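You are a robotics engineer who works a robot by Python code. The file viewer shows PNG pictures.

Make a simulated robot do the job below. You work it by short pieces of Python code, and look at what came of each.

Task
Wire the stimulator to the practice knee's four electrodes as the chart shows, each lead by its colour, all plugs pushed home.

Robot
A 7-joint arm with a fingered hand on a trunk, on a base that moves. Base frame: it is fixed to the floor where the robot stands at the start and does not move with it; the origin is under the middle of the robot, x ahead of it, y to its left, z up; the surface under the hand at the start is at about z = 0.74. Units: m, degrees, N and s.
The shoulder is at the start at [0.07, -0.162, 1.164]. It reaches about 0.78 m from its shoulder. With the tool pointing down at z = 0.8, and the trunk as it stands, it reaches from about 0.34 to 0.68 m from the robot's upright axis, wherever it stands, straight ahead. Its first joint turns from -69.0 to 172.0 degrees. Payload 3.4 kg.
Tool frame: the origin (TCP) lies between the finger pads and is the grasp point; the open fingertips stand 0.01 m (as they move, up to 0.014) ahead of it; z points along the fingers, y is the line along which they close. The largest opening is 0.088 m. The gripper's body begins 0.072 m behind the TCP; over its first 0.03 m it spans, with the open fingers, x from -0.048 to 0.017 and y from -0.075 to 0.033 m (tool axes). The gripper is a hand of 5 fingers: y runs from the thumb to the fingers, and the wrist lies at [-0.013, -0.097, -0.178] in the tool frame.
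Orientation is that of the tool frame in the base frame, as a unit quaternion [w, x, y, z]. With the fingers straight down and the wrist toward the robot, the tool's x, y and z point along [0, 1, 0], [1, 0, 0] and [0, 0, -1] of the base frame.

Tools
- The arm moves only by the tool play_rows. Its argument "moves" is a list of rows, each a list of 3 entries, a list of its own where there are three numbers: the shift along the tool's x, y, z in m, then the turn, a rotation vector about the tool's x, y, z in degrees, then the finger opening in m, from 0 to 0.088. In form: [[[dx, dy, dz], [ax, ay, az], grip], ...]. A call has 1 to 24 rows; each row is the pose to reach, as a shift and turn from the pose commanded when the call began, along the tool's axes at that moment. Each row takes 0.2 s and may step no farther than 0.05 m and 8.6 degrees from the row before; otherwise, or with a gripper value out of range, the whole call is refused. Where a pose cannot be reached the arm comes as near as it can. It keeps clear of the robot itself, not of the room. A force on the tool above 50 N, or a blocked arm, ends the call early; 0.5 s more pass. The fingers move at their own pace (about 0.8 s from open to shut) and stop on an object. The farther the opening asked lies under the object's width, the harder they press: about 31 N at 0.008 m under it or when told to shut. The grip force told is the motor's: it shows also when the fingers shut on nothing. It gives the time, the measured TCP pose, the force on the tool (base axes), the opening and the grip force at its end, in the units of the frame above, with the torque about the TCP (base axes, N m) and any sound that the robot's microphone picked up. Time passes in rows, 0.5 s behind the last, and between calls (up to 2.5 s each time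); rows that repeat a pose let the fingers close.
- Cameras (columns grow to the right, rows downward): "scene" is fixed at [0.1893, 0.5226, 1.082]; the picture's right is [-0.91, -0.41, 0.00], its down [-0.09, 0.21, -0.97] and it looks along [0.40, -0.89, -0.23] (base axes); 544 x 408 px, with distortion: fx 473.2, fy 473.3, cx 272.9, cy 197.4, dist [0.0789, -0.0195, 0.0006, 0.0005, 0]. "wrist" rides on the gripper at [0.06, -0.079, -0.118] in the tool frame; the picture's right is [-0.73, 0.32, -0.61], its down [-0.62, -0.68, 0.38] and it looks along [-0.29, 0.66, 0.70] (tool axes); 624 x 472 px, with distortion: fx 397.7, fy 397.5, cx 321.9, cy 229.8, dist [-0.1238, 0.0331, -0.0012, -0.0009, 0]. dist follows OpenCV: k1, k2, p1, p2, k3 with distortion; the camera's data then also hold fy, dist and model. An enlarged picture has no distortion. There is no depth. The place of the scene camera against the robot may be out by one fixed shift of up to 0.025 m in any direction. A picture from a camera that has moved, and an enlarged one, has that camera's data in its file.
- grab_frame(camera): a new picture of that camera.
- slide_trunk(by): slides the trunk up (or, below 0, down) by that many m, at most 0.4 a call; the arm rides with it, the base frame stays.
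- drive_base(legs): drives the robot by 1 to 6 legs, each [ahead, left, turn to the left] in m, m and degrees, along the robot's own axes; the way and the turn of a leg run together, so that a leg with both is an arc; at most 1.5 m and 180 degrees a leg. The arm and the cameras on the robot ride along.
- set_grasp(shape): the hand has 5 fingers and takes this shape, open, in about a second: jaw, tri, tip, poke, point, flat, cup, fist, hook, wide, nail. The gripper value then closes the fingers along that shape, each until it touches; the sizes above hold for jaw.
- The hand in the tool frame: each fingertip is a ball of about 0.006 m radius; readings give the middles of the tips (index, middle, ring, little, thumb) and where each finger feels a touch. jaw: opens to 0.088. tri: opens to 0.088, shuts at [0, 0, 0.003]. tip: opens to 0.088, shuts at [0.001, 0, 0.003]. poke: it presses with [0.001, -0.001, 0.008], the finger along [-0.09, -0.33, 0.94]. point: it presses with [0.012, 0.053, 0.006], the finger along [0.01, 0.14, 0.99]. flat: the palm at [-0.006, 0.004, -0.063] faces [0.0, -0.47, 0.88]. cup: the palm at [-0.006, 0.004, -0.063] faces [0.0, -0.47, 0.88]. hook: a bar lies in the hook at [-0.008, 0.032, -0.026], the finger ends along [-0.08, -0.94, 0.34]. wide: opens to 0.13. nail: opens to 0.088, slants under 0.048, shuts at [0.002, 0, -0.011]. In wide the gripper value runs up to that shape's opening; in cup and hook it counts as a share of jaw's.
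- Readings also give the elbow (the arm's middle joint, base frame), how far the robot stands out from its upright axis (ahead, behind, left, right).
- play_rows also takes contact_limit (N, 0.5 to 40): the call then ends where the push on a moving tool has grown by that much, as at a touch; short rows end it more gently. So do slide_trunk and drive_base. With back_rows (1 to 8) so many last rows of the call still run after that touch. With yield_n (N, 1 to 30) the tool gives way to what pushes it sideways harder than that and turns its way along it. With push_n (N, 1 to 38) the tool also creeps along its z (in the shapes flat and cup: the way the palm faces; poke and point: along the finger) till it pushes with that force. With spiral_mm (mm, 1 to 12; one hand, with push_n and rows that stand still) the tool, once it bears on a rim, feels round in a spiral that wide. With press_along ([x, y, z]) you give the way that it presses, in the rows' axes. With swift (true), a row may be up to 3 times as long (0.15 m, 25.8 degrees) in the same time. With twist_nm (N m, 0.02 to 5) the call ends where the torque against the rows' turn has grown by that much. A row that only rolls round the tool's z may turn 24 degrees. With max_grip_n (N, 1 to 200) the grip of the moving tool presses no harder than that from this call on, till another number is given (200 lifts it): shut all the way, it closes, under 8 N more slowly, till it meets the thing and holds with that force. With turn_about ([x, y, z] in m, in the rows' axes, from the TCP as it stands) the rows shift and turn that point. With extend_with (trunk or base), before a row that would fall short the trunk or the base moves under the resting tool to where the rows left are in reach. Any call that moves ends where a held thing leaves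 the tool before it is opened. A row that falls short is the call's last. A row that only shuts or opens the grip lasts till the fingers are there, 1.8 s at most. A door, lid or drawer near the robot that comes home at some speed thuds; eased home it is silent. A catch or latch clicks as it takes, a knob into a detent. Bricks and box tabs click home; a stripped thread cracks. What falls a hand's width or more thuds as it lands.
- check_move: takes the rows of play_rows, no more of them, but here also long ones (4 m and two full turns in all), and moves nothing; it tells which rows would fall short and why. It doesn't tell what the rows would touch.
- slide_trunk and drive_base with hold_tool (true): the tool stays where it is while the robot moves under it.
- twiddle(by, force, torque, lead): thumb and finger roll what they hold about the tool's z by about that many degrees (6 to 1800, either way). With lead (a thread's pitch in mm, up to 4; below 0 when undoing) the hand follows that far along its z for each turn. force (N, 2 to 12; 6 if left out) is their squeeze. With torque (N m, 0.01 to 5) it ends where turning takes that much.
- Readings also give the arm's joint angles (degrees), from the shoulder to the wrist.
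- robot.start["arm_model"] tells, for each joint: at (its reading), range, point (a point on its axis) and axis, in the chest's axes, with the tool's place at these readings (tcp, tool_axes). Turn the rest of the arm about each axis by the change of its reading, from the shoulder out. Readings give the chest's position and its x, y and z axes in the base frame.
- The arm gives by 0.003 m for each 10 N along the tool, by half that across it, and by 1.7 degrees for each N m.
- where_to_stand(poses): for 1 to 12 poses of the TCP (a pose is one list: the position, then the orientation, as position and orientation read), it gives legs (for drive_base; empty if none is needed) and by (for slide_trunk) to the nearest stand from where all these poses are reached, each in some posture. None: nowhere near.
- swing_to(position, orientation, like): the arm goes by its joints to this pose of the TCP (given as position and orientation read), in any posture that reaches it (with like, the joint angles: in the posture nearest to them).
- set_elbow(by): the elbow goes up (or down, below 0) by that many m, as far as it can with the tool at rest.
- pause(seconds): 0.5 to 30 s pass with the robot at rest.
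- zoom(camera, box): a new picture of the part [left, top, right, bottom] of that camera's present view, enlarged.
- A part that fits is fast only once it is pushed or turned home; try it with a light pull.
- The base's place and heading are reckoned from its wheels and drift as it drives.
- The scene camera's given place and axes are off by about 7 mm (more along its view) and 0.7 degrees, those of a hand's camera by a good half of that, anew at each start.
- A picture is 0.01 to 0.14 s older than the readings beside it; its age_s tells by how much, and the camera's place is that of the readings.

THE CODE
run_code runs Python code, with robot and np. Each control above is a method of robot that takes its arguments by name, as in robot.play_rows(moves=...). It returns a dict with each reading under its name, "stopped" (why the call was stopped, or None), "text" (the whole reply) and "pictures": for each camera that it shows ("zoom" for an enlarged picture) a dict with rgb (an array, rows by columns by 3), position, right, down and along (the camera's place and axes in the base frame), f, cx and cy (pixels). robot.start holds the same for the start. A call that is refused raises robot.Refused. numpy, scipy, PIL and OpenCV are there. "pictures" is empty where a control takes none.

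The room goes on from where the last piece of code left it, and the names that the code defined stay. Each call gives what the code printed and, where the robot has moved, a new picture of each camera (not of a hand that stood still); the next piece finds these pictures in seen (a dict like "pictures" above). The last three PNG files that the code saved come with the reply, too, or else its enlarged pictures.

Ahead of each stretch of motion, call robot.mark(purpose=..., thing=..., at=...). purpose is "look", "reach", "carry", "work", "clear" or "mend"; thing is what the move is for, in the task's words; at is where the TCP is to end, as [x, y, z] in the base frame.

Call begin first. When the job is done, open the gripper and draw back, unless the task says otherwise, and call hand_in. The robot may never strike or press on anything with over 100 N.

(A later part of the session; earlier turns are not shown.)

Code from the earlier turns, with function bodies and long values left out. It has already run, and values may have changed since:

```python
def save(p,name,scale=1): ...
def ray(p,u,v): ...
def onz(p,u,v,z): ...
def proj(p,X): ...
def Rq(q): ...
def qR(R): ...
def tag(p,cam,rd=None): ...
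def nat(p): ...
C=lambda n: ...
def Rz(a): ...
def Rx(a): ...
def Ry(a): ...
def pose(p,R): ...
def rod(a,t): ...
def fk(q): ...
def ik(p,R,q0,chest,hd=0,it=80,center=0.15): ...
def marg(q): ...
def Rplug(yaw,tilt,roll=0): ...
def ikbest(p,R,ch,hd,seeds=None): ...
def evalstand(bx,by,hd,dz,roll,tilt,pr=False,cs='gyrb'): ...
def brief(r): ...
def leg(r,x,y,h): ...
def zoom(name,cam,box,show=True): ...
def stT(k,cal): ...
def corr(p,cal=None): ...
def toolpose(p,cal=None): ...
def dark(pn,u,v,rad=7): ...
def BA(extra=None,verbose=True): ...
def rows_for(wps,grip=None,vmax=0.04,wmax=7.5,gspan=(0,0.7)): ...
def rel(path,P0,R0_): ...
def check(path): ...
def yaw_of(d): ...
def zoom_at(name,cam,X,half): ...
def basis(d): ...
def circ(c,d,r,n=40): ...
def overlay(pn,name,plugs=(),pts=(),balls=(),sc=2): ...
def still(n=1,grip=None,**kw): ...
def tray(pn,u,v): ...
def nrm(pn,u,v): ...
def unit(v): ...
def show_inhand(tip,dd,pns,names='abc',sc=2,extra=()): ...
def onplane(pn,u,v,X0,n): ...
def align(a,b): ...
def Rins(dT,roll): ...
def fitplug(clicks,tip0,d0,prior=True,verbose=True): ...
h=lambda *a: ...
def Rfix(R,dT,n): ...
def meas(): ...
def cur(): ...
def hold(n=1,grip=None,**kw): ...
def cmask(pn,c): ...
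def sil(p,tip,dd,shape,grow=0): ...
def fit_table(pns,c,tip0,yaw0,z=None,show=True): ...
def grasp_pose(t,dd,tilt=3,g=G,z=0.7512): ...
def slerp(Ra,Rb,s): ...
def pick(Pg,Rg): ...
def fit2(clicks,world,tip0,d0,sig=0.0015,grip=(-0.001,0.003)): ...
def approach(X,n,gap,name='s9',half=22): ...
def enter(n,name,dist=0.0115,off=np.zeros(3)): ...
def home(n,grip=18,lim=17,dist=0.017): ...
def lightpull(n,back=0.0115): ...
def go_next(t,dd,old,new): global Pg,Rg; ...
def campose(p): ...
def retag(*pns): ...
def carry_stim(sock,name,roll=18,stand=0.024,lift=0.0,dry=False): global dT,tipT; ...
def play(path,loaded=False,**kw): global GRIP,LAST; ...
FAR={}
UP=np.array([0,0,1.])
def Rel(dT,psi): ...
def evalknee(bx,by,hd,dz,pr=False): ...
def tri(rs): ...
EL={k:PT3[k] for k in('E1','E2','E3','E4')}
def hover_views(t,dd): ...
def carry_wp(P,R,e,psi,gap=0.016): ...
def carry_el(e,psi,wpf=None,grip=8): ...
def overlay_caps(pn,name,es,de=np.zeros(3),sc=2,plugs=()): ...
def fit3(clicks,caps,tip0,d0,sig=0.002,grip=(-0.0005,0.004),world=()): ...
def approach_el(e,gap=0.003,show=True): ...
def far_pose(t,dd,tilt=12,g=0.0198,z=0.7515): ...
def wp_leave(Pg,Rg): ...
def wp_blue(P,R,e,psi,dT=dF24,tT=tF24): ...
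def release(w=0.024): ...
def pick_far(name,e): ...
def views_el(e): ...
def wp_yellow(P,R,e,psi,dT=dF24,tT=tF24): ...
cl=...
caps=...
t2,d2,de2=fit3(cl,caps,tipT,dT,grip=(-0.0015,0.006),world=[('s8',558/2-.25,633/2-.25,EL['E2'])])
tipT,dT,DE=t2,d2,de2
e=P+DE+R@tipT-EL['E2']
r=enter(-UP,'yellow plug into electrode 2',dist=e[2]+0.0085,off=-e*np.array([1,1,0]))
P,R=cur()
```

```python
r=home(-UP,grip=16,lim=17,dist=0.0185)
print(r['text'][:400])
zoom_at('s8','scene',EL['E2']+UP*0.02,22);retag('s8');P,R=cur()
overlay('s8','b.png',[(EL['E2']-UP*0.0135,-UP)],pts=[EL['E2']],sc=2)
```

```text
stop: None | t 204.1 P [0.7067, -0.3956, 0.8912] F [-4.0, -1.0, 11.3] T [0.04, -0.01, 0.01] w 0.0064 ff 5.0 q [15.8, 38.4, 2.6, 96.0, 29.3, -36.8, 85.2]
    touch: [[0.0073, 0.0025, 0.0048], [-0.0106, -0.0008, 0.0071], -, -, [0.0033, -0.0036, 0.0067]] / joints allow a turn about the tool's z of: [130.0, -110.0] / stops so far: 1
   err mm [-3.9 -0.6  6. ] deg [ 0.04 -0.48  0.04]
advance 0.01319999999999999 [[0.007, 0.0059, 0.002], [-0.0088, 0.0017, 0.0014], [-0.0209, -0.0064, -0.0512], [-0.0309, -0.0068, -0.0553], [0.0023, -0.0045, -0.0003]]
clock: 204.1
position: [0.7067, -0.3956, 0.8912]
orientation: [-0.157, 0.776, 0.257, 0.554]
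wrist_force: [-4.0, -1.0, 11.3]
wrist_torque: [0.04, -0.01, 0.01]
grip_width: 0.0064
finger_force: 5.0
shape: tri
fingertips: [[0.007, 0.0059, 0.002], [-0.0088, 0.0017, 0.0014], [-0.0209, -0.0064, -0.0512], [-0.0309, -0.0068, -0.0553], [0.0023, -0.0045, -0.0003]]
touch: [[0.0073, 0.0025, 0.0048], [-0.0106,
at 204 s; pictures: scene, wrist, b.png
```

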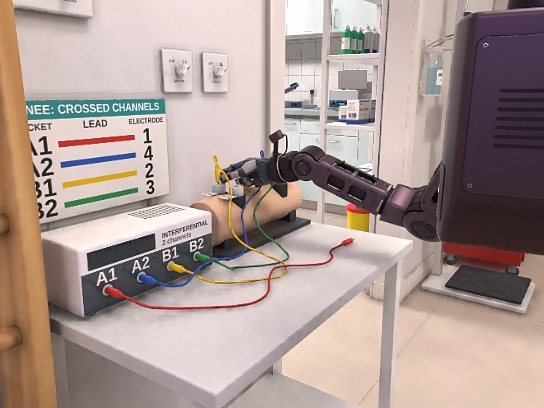

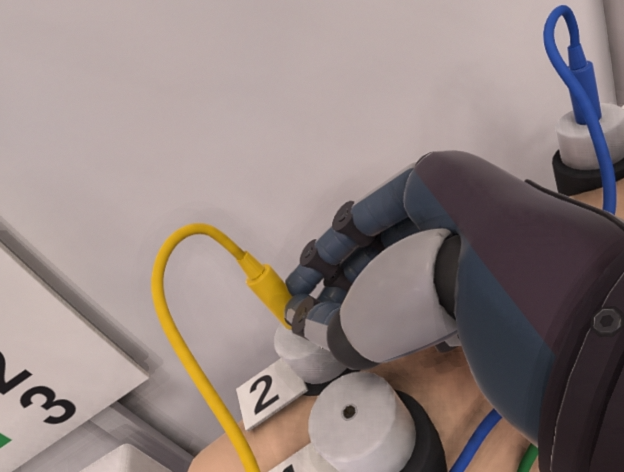

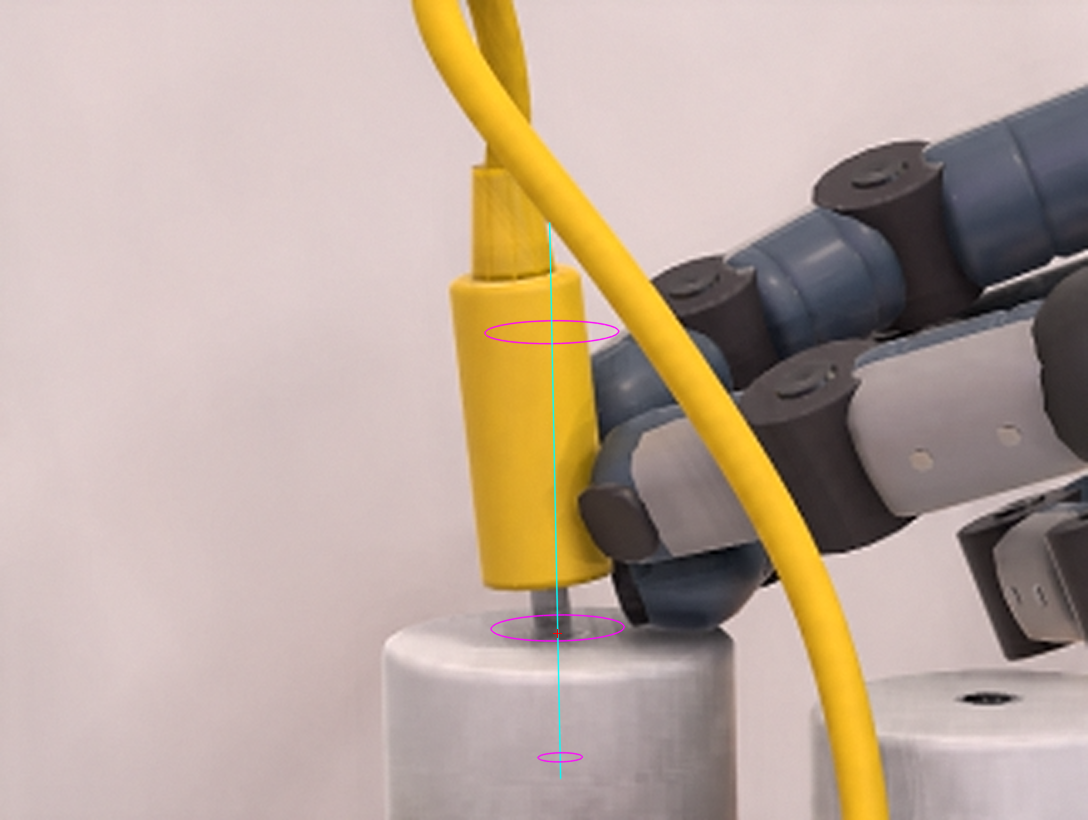

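```python
P,R=cur();Pm=meas()[0];print(P,Pm)
d15=unit(np.array([-np.cos(np.radians(15)),-0.04,np.sin(np.radians(15))]))
Rn=Rfix(R,d15,-UP)
Xs=EL['E2']+UP*(0.032-0.009)+np.array([0.0005,0.0003,0])
Pn=Xs-DE-Rn@np.array([0,-0.0012,0.003])
print(Pn,Rn)
robot.mark(purpose='mend',thing='yellow plug at electrode 2 (regrip)',at=Pn.round(3).tolist())
P1=Pm+UP*0.0015
path=[((P+P1)/2,R,0),(P1,R,0),(P1+UP*0.001,R,0.014),(P1+UP*0.002,R,0.028),(P1+UP*0.003,R,0.028)]
P2=P1+UP*0.003
for s in (0.25,0.5,0.75,1,1): path.append((P2+(Pn-P2)*s,slerp(R,Rn,s),0.028))
r=play(path,loaded=True)
print(r['fingertips'])
P,R=cur()
zoom_at('s8','scene',EL['E2']+UP*0.02,22);zoom_at('w8','wrist',(P+EL['E2']*1.3)/2.3,100);retag('s8','w8')
pl=(EL['E2']-UP*0.009,-UP)
overlay('s8','b.png',[pl],pts=[EL['E2']],sc=2)
overlay_caps('w8','a.png',['E2'],de=DE,plugs=[(pl[0]-DE,pl[1])])
```

```text
[ 0.7106 -0.395   0.8852] [ 0.7067 -0.3956  0.8912]
[ 0.7144 -0.3918  0.902 ] [[ 0.1906  0.5697  0.7994]
 [ 0.1793 -0.8208  0.5423]
 [ 0.9652  0.04   -0.2586]]
stop: None | t 206.8 P [0.7144, -0.3918, 0.9008] F [-0.1, -0.3, -0.3] T [-0.02, -0.02, 0.03] w 0.0271 ff 0.0 q [16.3, 36.4, 3.5, 95.6, 29.6, -33.6, 85.5]
    joints allow a turn about the tool's z of: [130.0, -110.0] / stops so far: 1
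   err mm [-0.   0.  -1.2] deg [-0.1   0.08  0.14]
[[0.0074, 0.0202, 0.0034], [-0.0079, 0.0195, 0.0036], [-0.0208, -0.0056, -0.0474], [-0.0314, -0.0072, -0.0521], [-0.0002, -0.0211, 0.0023]]
at 207 s; pictures: scene, wrist, b.png, a.png
```

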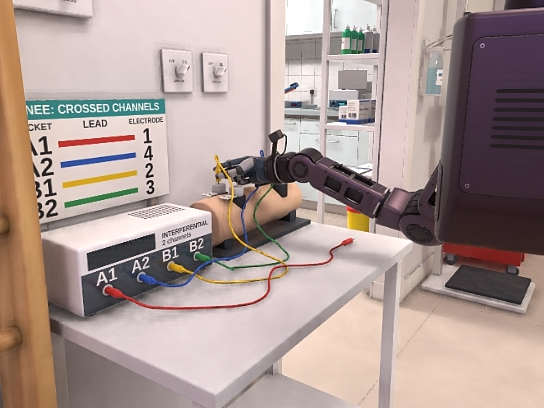

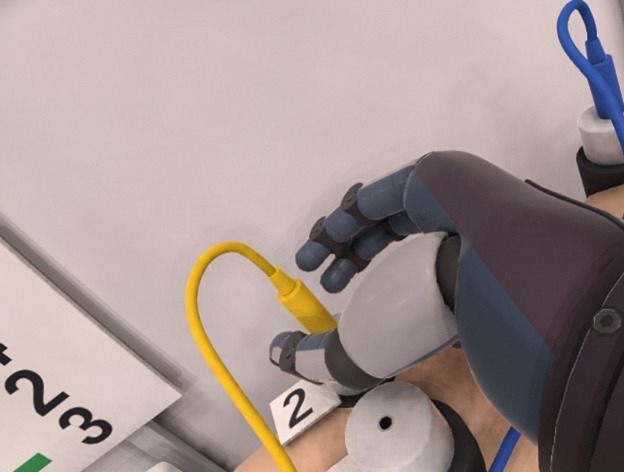

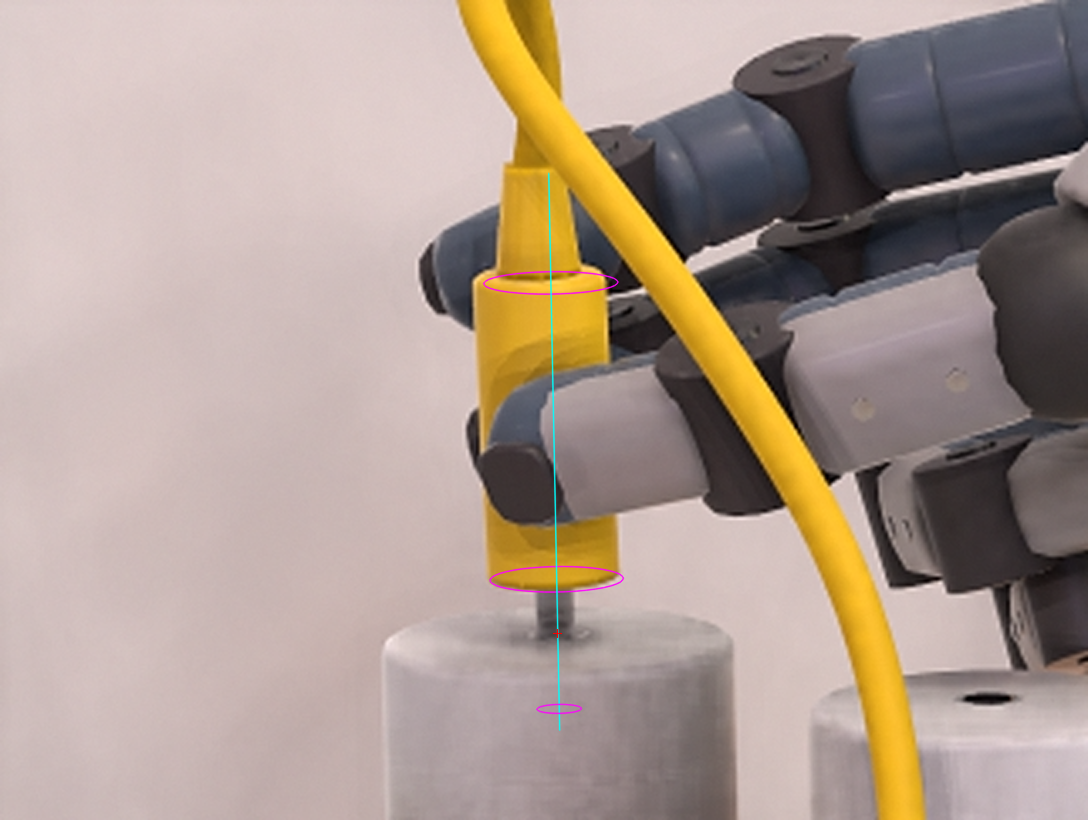

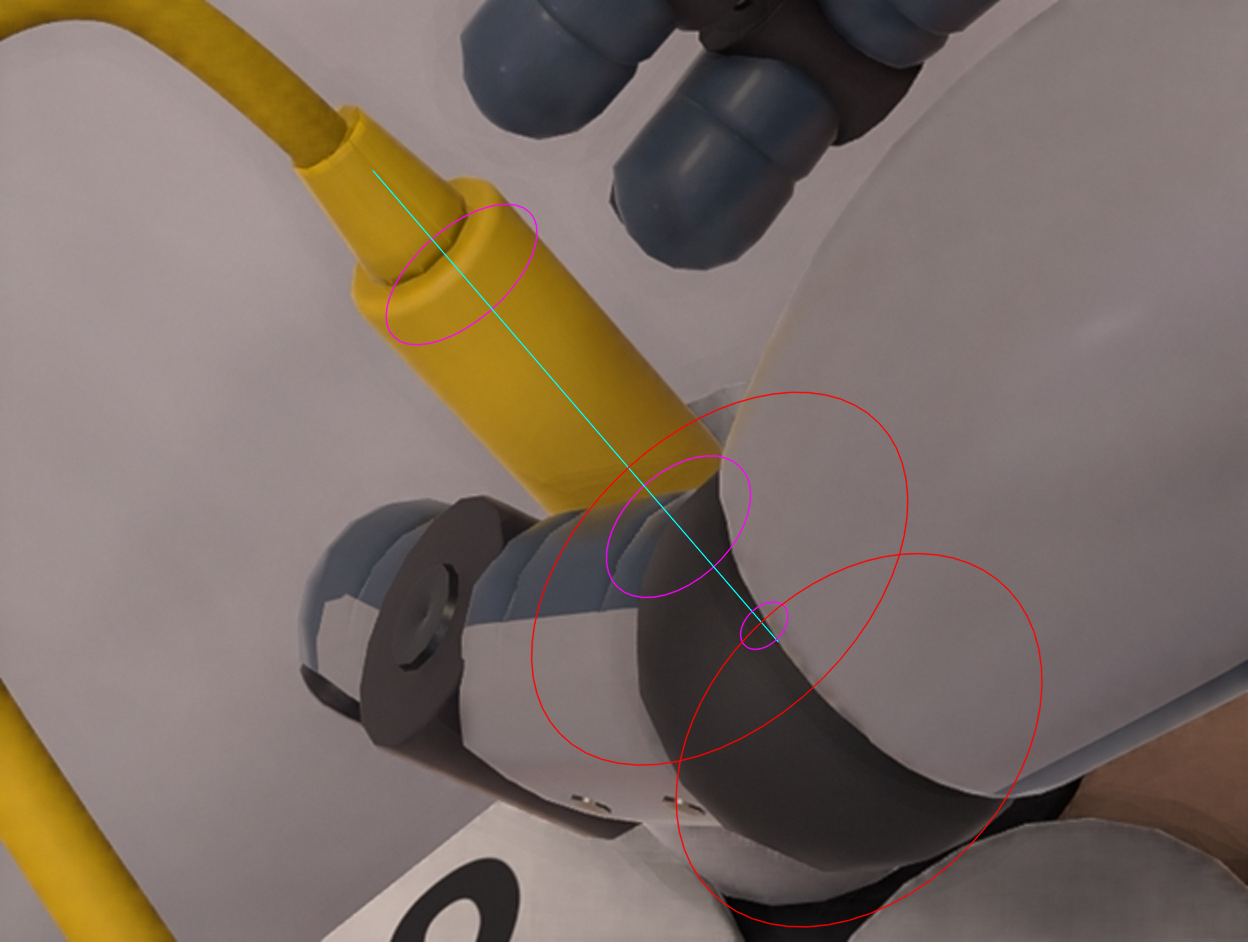

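```python
P,R=cur()
cl=h(('s8',0.0508,537,166),('s8','e',475,300),('s8','e',487,570),('s8','e',620,570),('s8','e',608,300),('s8',0.014,553,578),
     ('w8',0.0508,326,136),('w8',0.0412,428,252),('w8','e',520,211),('w8','e',700,425),('w8','e',370,317),('w8','e',540,500))
caps=h(('w8',('E2','side'),650,830),('w8',('E2','side'),705,880),('w8',('E2','bot'),800,905),('w8',('E2','top'),715,392))
t0=R.T@(EL['E2']-UP*0.009-P-DE);d0=R.T@-UP
t3,d3,de3=fit3(cl,caps,t0,d0,grip=(-0.0012,0.003))
c=t3-d3*(t3[0]/d3[0]);print('axis at x=0',c,'s',-t3[0]/-d3[0]*-1, R@d3)
overlay('s8','b.png',[(P+de3+R@t3,R@d3)],pts=[EL['E2']],sc=2)
overlay_caps('w8','a.png',['E2'],de=de3,plugs=[(P+R@t3,R@d3)])
```

```text
tip [-0.0278 -0.0028  0.0091] dir [-0.9717 -0.0418  0.2326] offset [ 0.0004  0.002  -0.002  -0.    ] res [-0.5  1.5  0.1  0.4  0.1  0.2  0.3 -1.6  2.8  2.  -1.7 -3.1  0.7 -0.4
 -0.6 -0.8  0.5 -0.5 -0.2 -0.1 -0.5 -0.4  0.   0.1 -0.1  0.2  1.  -1. ] sd [0.3 0.6 0.7 0.5 0.5 0.7 0.3 0.5 0.3]
axis at x=0 [ 0.     -0.0016  0.0024] s -0.02860281064927279 [-0.0231 -0.0138 -0.9996]
at 207 s; pictures: b.png, a.png
```

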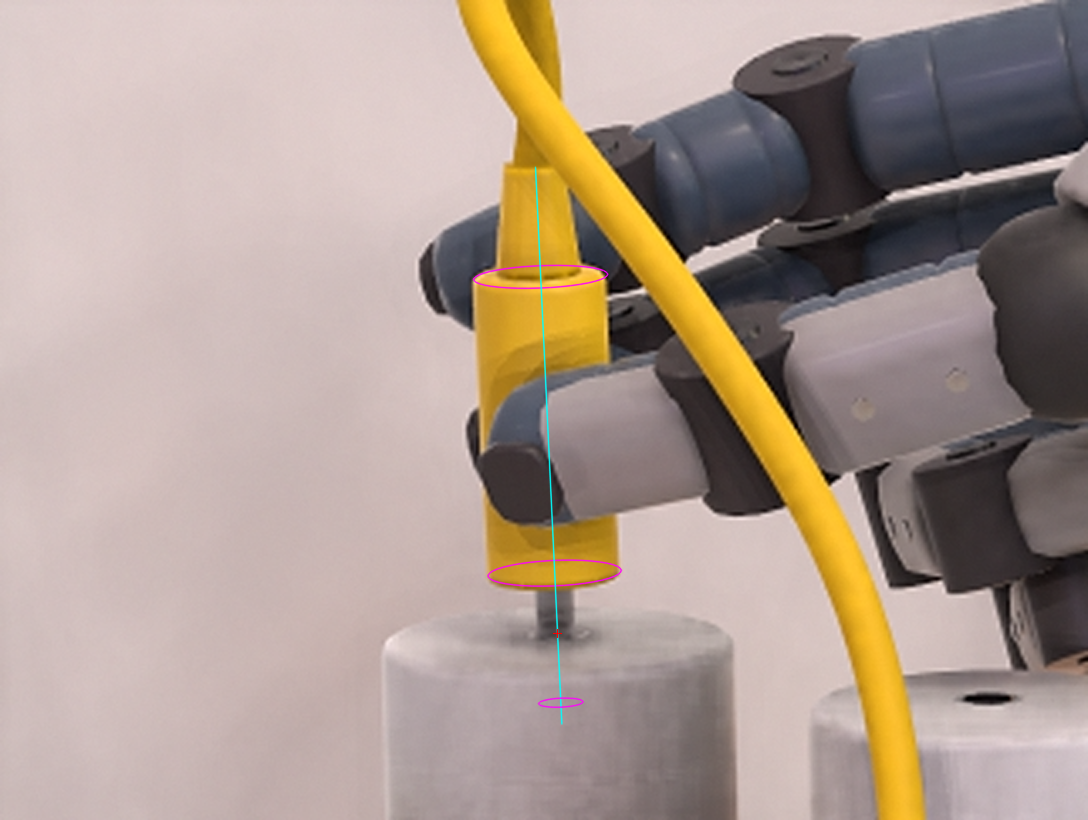

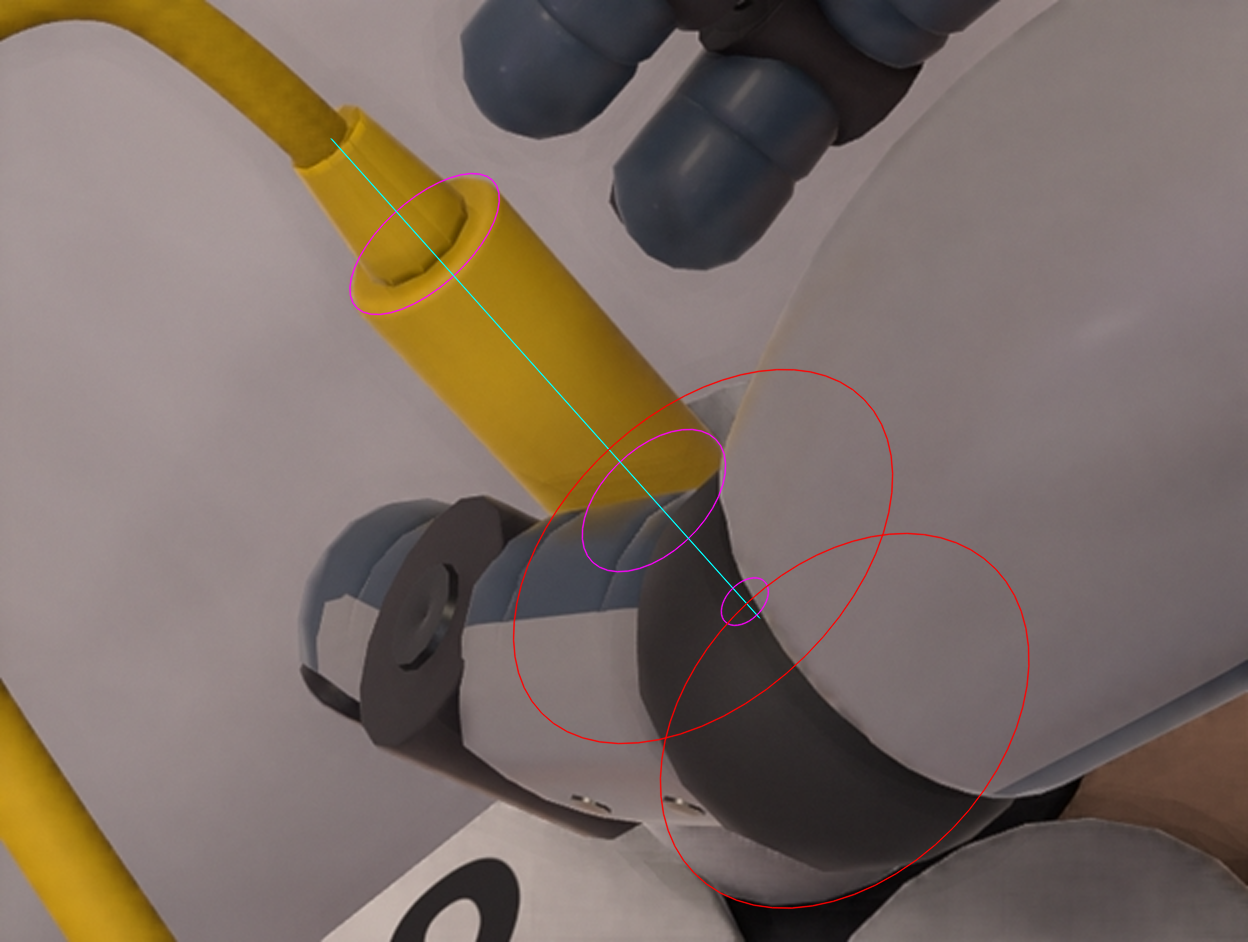

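```python
P,R=cur();DE=de3
P1=P+UP*0.0026
robot.mark(purpose='mend',thing='yellow plug at electrode 2 (regrip)',at=P1.round(3).tolist())
r=play([(P+UP*0.0013,R,0.022),(P1,R,0.016),(P1,R,0),(P1,R,0)],max_grip_n=16)
print(r['fingertips'])
zoom_at('s8','scene',EL['E2']+UP*0.02,22);retag('s8')
overlay('s8','b.png',[(EL['E2']-UP*0.0085,-UP)],pts=[EL['E2']],sc=2)
```

```text
stop: None | t 208.4 P [0.7157, -0.3917, 0.9037] F [-0.7, 0.0, -0.2] T [-0.01, 0.03, 0.02] w 0.0077 ff 15.6 q [16.5, 36.5, 3.6, 95.9, 29.6, -34.2, 85.6]
    mean force: [-0.3, 0.49, -0.09] / touch: [[0.0076, 0.0071, 0.0017], [-0.0079, 0.0059, 0.0028], -, -, [-0.0004, -0.0057, 0.0018]] / joints allow a turn about the tool's z of: [130.0, -110.0] / stops so far: 1
   err mm [ 1.3  0.1 -0.9] deg [-0.13  0.16  0.15]
[[0.0081, 0.01, 0.0024], [-0.0082, 0.0089, 0.003], [-0.0211, -0.0055, -0.0503], [-0.0303, -0.0071, -0.0552], [0.0004, -0.0099, 0.0021]]
at 208 s; pictures: scene, wrist, b.png
```

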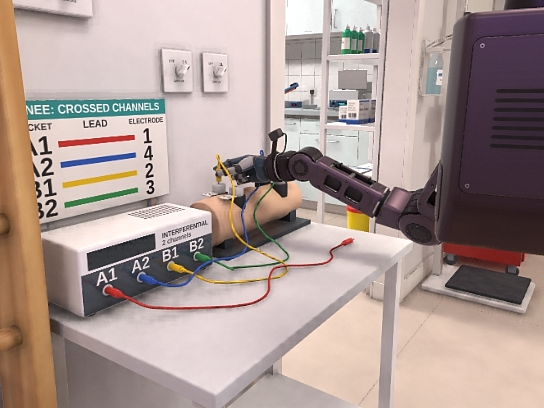

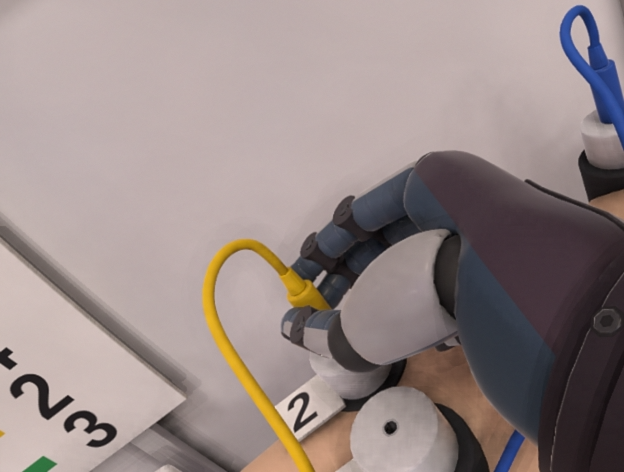

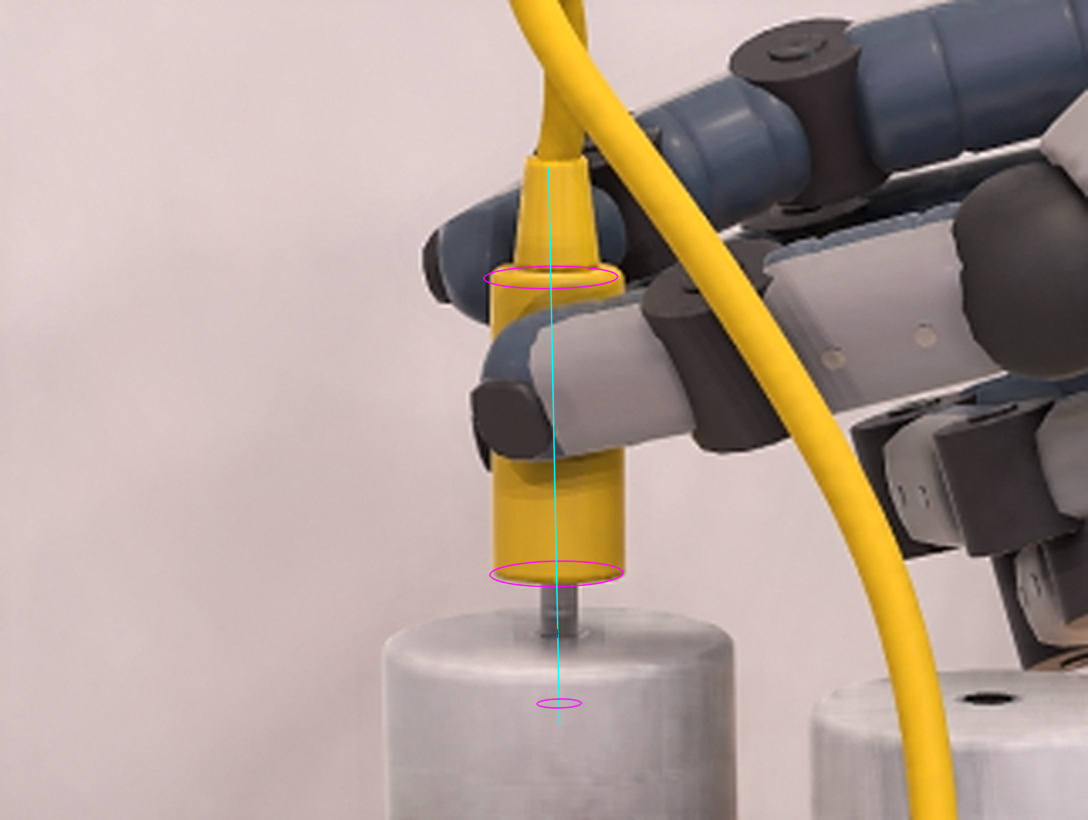

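```python
P,R=cur()
robot.mark(purpose='work',thing='yellow plug home in electrode 2',at=(P-UP*0.006).round(3).tolist())
r=home(-UP,grip=18,lim=17,dist=0.0185)
print([l for l in r['text'].split('\n') if 'heard' in l])
zoom_at('s8','scene',EL['E2']+UP*0.02,22);retag('s8');P,R=cur()
overlay('s8','b.png',[(EL['E2']-UP*0.0135,-UP)],pts=[EL['E2']],sc=2)
```

```text
stop: stopped in row 16: the force on the tool changed by as much as was asked; the commanded pose now lies on the row's line, as far along as the tool got | t 212.4 P [0.7146, -0.3903, 0.8952] F [-1.0, 1.7, 1.4] T [-0.01, 0.04, 0.03] w 0.0069 ff 18.1 q [15.8, 35.9, 3.5, 95.0, 29.6, -32.3, 84.7]
    touch: [[0.0067, 0.0068, 0.0016], [-0.0073, 0.0054, 0.0027], -, -, [0.0008, -0.0059, 0.0024]] / joints allow a turn about the tool's z of: [130.0, -100.0] / heard: snap / stops so far: 1 / stopped in row 16: the force on the tool changed by as much as was asked; the commanded pose now lies on the row's line, as far along as the tool got
   err mm [-0.3  1.5  9.2] deg [-0.37 -0.33  0.08]
advance 0.008499999999999952 [[0.0071, 0.0088, 0.002], [-0.0082, 0.0089, 0.003], [-0.0207, -0.0035, -0.0559], [-0.0313, -0.0047, -0.0594], [0.0007, -0.0089, 0.0012]]
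['heard: snap']
at 212 s; pictures: scene, wrist, b.png
```

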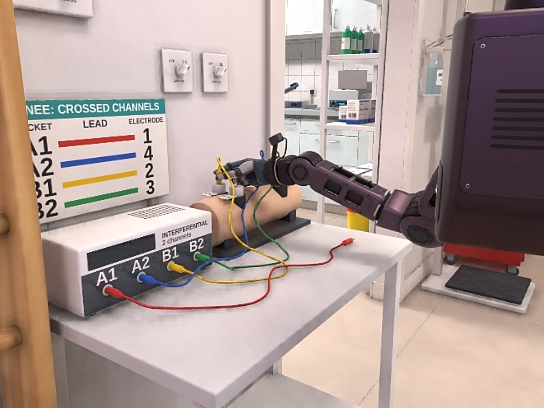

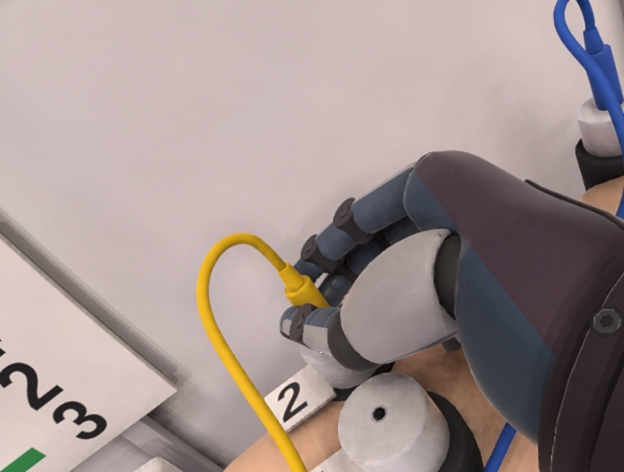

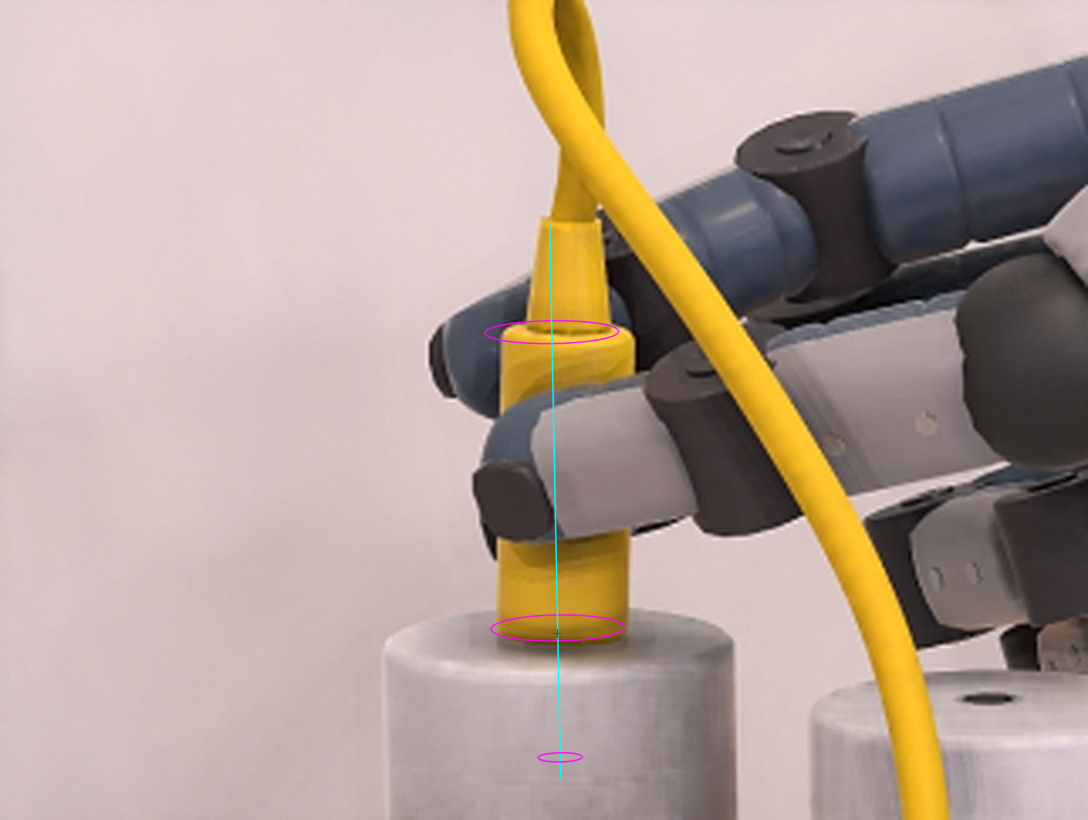

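```python
print(cur()[0],meas()[0])
r=lightpull(-UP,0.003)
zoom_at('s8','scene',EL['E2']+UP*0.02,22);retag('s8');P,R=cur()
overlay('s8','b.png',[(EL['E2']-UP*0.0135,-UP)],pts=[EL['E2']],sc=2)
print(FAR)
```

```text
[ 0.7146 -0.3903  0.8952] [ 0.7146 -0.3903  0.8952]
stop: None | t 213.8 P [0.7149, -0.3898, 0.8971] F [-0.6, 1.3, 0.1] T [0.04, 0.1, 0.0] w 0.007 ff 18.0 q [15.9, 35.9, 3.7, 95.5, 29.7, -33.4, 85.1]
    mean force: [0.62, 1.57, -0.42] / touch: [[0.0067, 0.0065, 0.0003], [-0.0083, 0.0061, 0.0036], -, -, [-0.0015, -0.0065, 0.0021]] / joints allow a turn about the tool's z of: [130.0, -110.0] / stops so far: 1
   err mm [ 0.3  0.5 -1.1] deg [ 0.55  0.41 -0.12]
{'g': (array([ 0.5558, -0.6256,  0.747 ]), array([-0.0486, -0.9988,  0.    ])), 'y': (array([ 0.4834, -0.5946,  0.747 ]), array([-0.0343, -0.9994,  0.    ])), 'r': (array([ 0.4355, -0.5399,  0.747 ]), array([-0.1922, -0.9814,  0.    ])), 'b': (array([ 0.3824, -0.5672,  0.747 ]), array([-0.1047, -0.9945,  0.    ]))}
at 214 s; pictures: scene, wrist, b.png
```

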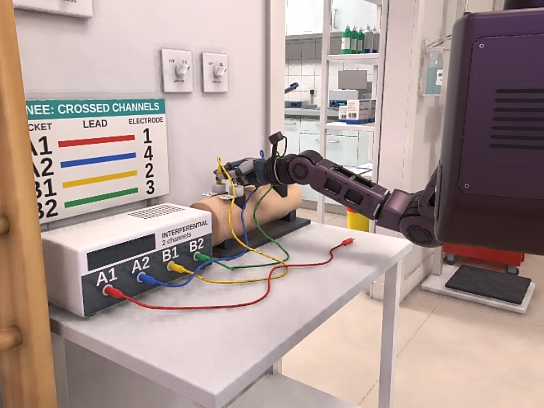

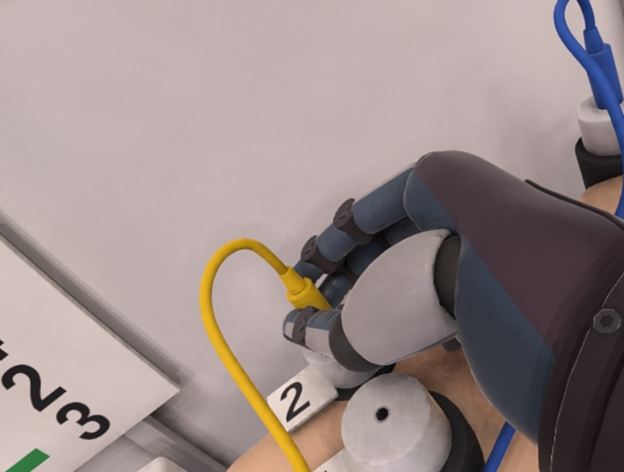

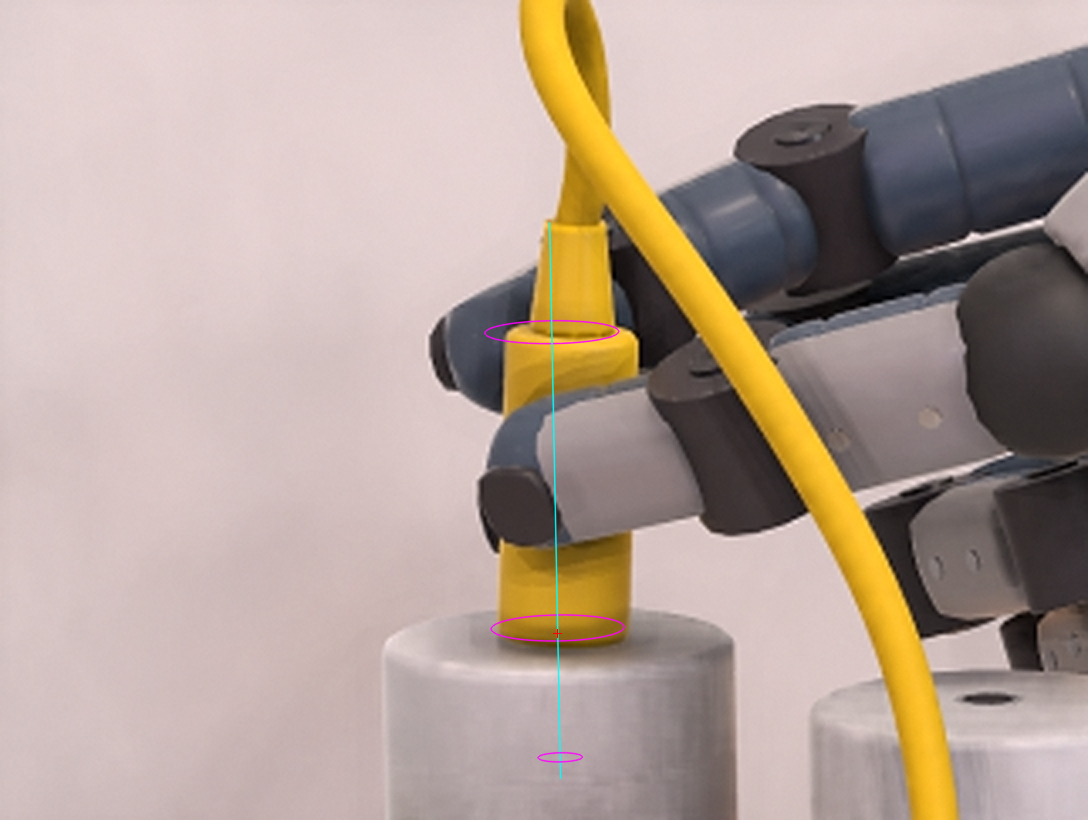

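```python
zoom('s_r','scene',[322,225,372,262]);zoom('s_all','scene',[90,130,380,330]);retag('s_r','s_all')
t,dd=fit_table(['s_r'],'r',np.array([0.44,-0.53]),165,show=False)
print(t,dd,FAR['r'])
overlay('s_r','a.png',[(t,dd)],sc=2)
overlay('s_all','b.png',[(t,dd)],sc=2)
```

```text
r tip [ 0.4354 -0.5257  0.747 ] yaw 162.3 score -3.67
[ 0.4354 -0.5257  0.747 ] [-0.3047 -0.9524  0.    ] (array([ 0.4355, -0.5399,  0.747 ]), array([-0.1922, -0.9814,  0.    ]))
at 214 s; pictures: a.png, b.png
```

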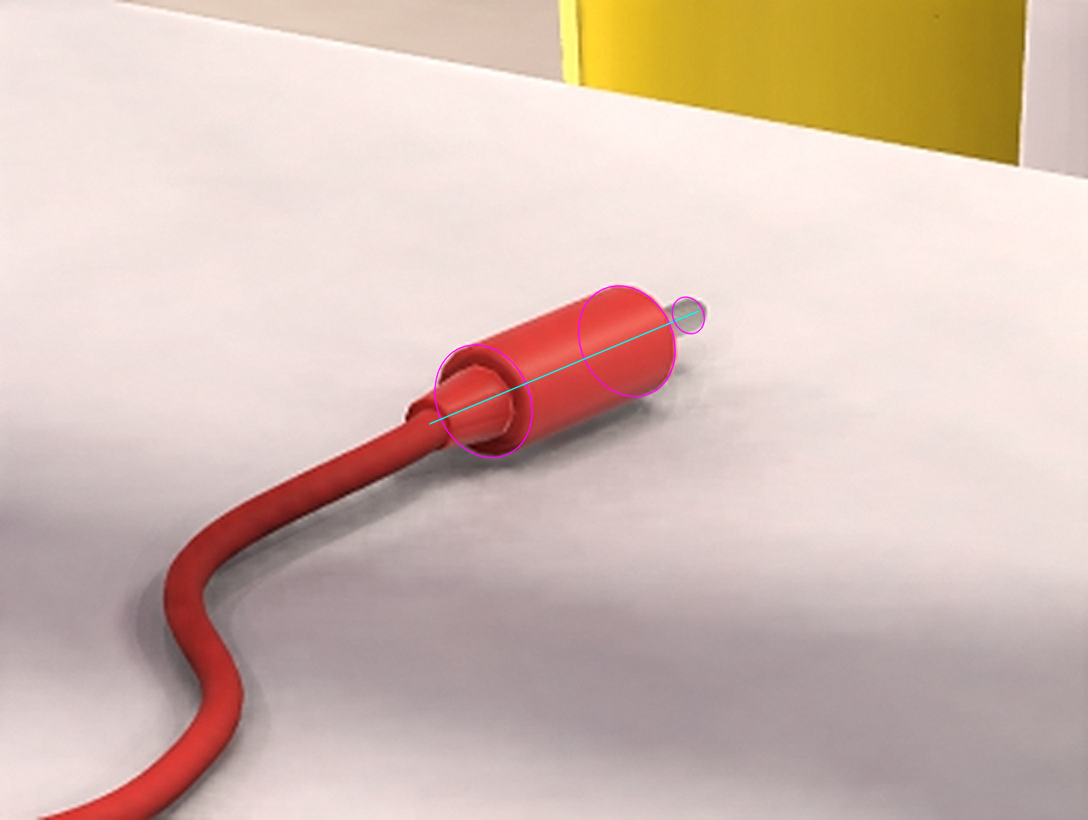

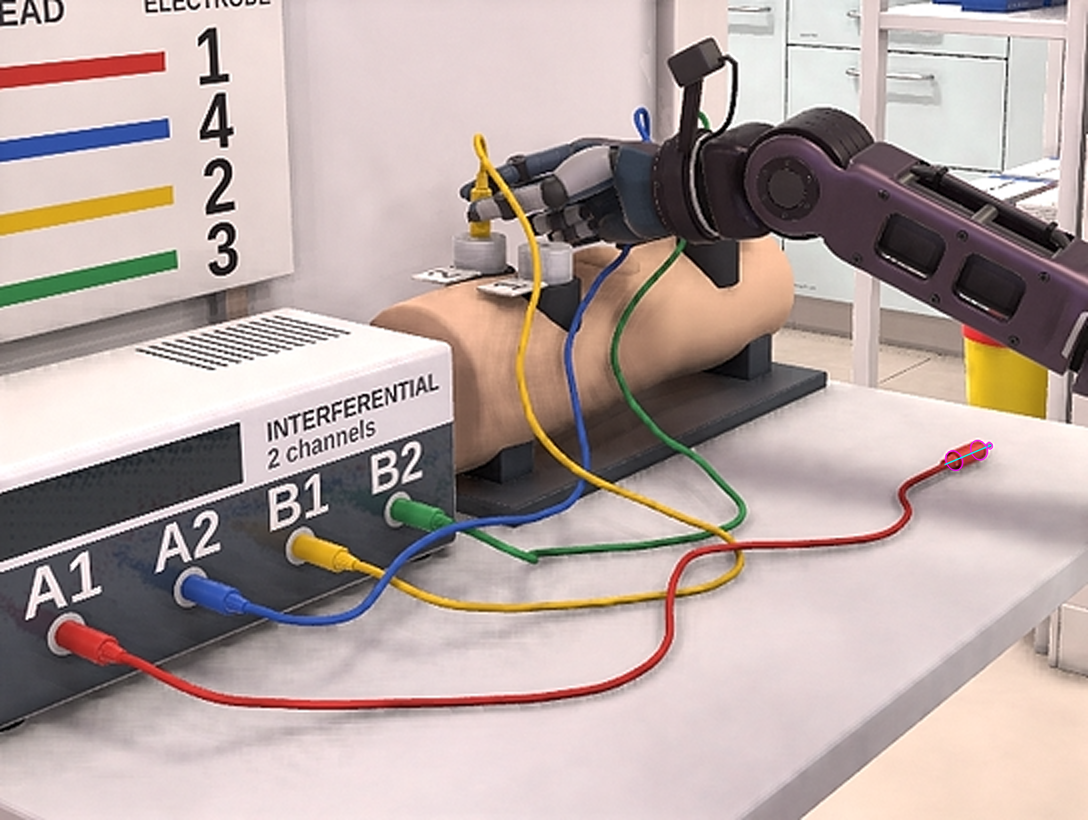

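```python
FAR['r']=(t,dd)
Pg,Rg=far_pose(t,dd);Rg=Rg@Rx(1);Pg=Pg-Rg[:,1]*np.array([1,1,0])*0.001
P,R=cur();zb=-R[:,2];Rm=slerp(R,Rg,[0.05,0.35,0.87]);v=Pg-P;v[2]=0
wl=[(P+zb*0.028,R),(P+zb*0.055+np.array([-0.02,0.003,0.008]),Rm[0]),(np.array([0.555,-0.445,0.905]),Rm[1]),(Pg-0.07*v+UP*0.065,Rm[2]),(Pg+UP*0.016,Rg)]
path=rows_for(wl,vmax=0.035,wmax=7.5,grip=0.024,gspan=(0,0.01))
print(len(path),Pg,Rg)
print(check(path))
HP=np.array([[0.008,0.026,0.003],[-0.008,0.026,0.003],[0.01,0.04,-0.03],[0.01,0.04,-0.06],[-0.04,0.03,-0.06],[-0.04,0,-0.06],[0.017,0.03,-0.09],[-0.048,0.03,-0.09],[0,-0.027,0.003],[0.01,-0.05,-0.05]])
for p in path:
    X=p[0]+HP@p[1].T
    print(p[0].round(3),'E3',np.linalg.norm((X-EL['E3'])[:,:2],axis=1).min().round(3),'minz',X[:,2].min().round(3),'maxx',X[:,0].max().round(3),'miny',X[:,1].min().round(3))
```

```text
16 [ 0.4453 -0.4927  0.7515] [[ 0.3084  0.9507 -0.0312]
 [ 0.9283 -0.308  -0.2083]
 [-0.2076  0.0353 -0.9776]]
every row is in reach
fingertips at the last pose, as now bent (base frame): [[0.454, -0.489, 0.763], [0.45, -0.504, 0.766], [0.437, -0.5, 0.825], [0.433, -0.508, 0.831], [0.434, -0.491, 0.765]]
[ 0.703 -0.399  0.902] E3 0.064 minz 0.879 maxx 0.722 miny -0.482
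[ 0.675 -0.411  0.913] E3 0.057 minz 0.892 maxx 0.694 miny -0.495
[ 0.645 -0.419  0.92 ] E3 0.066 minz 0.904 maxx 0.665 miny -0.504
[ 0.618 -0.426  0.918] E3 0.069 minz 0.91 maxx 0.639 miny -0.514
[ 0.592 -0.433  0.914] E3 0.078 minz 0.909 maxx 0.614 miny -0.523
[ 0.569 -0.44   0.909] E3 0.087 minz 0.903 maxx 0.592 miny -0.53
[ 0.55  -0.447  0.903] E3 0.095 minz 0.897 maxx 0.574 miny -0.535
[ 0.534 -0.453  0.896] E3 0.103 minz 0.889 maxx 0.559 miny -0.539
[ 0.519 -0.46   0.886] E3 0.111 minz 0.879 maxx 0.545 miny -0.541
[ 0.506 -0.466  0.874] E3 0.118 minz 0.867 maxx 0.534 miny -0.543
[ 0.494 -0.472  0.86 ] E3 0.125 minz 0.853 maxx 0.525 miny -0.543
[ 0.482 -0.478  0.844] E3 0.133 minz 0.838 maxx 0.516 miny -0.541
[ 0.47  -0.483  0.826] E3 0.14 minz 0.821 maxx 0.507 miny -0.539
[ 0.459 -0.488  0.805] E3 0.149 minz 0.8 maxx 0.498 miny -0.534
[ 0.449 -0.491  0.778] E3 0.156 minz 0.774 maxx 0.491 miny -0.53
[ 0.445 -0.493  0.768] E3 0.159 minz 0.764 maxx 0.488 miny -0.528
at 214 s; pictures: scene, wrist
```

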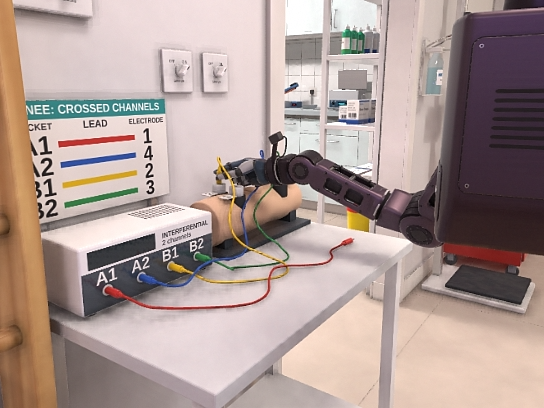

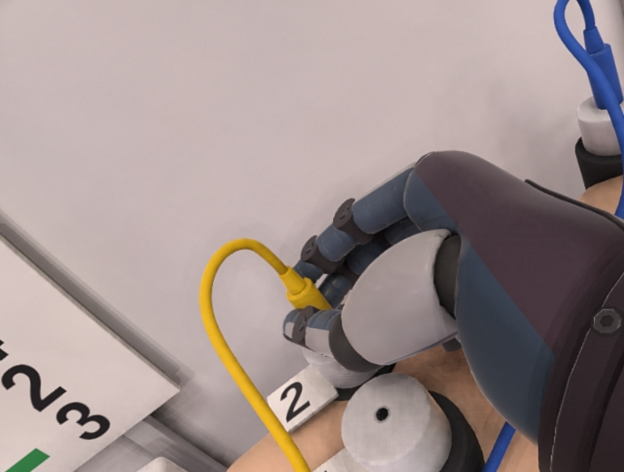

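```python
P,R=cur()
r=play([(P+UP*0.0015,R,0),(P+UP*0.003,R,0),(P+UP*0.003,R,0),(P+UP*0.003,R,0)],loaded=True)
zoom_at('s8','scene',EL['E2']+UP*0.02,22);retag('s8')
overlay('s8','c.png',[(EL['E2']-UP*0.0135,-UP)],pts=[EL['E2']],sc=1)
print(r['wrist_force'])
```

```text
stop: None | t 214.6 P [0.7145, -0.3891, 0.8996] F [0.0, 2.8, -0.1] T [0.05, 0.1, 0.0] w 0.0066 ff 18.3 q [16.0, 35.9, 3.9, 96.0, 29.6, -33.9, 85.3]
    mean force: [0.29, 1.67, 0.04] / touch: [[0.007, 0.0058, 0.0], [-0.008, 0.0061, 0.0033], -, -, [-0.0032, -0.0061, 0.0016]] / joints allow a turn about the tool's z of: [130.0, -110.0] / stops so far: 1
   err mm [-0.1  1.2 -1.6] deg [ 0.55  0.41 -0.12]
[0.0, 2.8, -0.1]
at 215 s; pictures: scene, wrist, c.png
```

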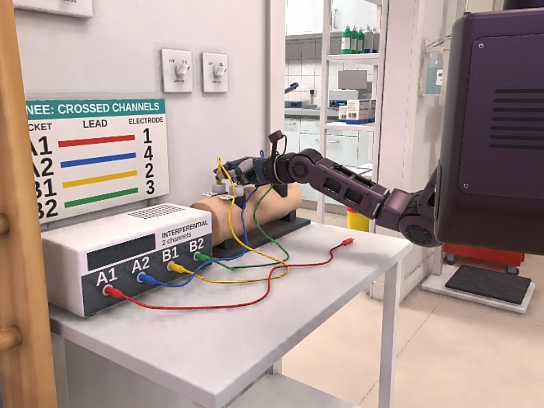

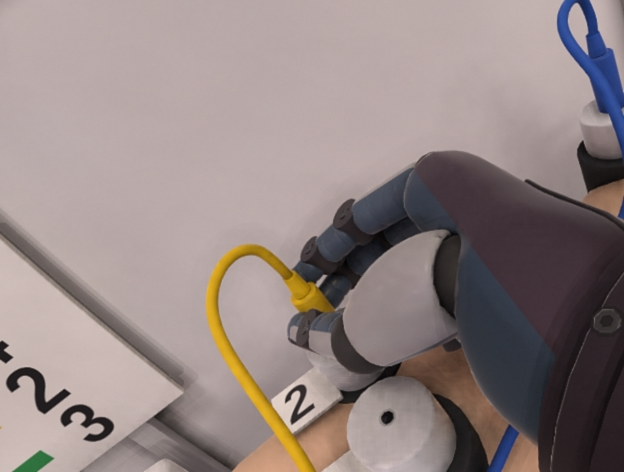

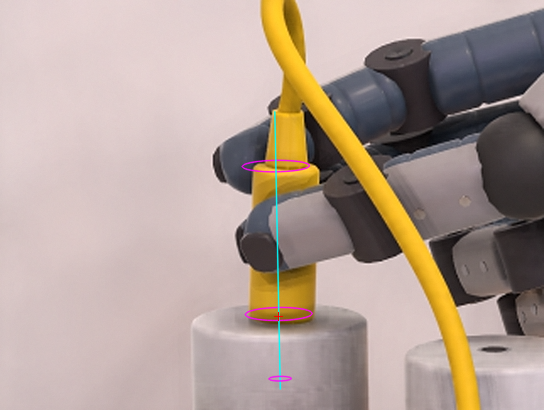

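```python
P,R=cur();zb=-R[:,2]
robot.mark(purpose='clear',thing='yellow plug in electrode 2',at=(P+zb*0.028).round(3).tolist())
r=release()
P,R=cur();Rm=slerp(R,Rg,[0.04,0.33,0.87]);v=Pg-P;v[2]=0
wl=[(P+zb*0.026,R),(P+zb*0.05+np.array([-0.025,0.008,0.008]),Rm[0]),(np.array([0.55,-0.428,0.908]),Rm[1]),(Pg-0.07*v+UP*0.065,Rm[2]),(Pg+UP*0.016,Rg)]
path=rows_for(wl,vmax=0.03,wmax=7.5)
print(len(path),check(path)[:40] if isinstance(check(path),str) else '')
robot.mark(purpose='reach',thing='red lead, free plug',at=Pg.round(3).tolist())
r=play(path)
hover_views(t,dd)
zoom_at('s8','scene',EL['E2']+UP*0.02,22);retag('s8')
overlay('s8','c.png',[(EL['E2']-UP*0.0135,-UP)],pts=[EL['E2'],EL['E1']],sc=1)
```

```text
stop: None | t 216.3 P [0.7131, -0.3904, 0.902] F [0.2, 1.2, -0.1] T [0.01, 0.0, 0.0] w 0.0254 ff 0.0 q [16.0, 36.1, 4.0, 96.0, 29.8, -33.8, 85.2]
    mean force: [0.19, 0.59, -1.31] / joints allow a turn about the tool's z of: [130.0, -110.0] / stops so far: 1
   err mm [-1.5 -0.1  0.8] deg [ 0.53  0.24 -0.02]
16 every row is in reach
fingertips at the 
stop: None | t 220.6 P [0.4458, -0.4936, 0.7663] F [-0.4, 0.1, 0.9] T [0.01, -0.02, 0.0] w 0.0257 ff 0.0 q [-45.9, 66.0, 28.4, 122.7, 29.3, -60.7, 45.5]
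    joints allow a turn about the tool's z of: [20.0, -160.0] / stops so far: 1
   err mm [ 0.5 -0.9 -1.2] deg [ 0.23 -0.01 -0.08]
at 221 s; pictures: scene, wrist, a.png, b.png, c.png
```

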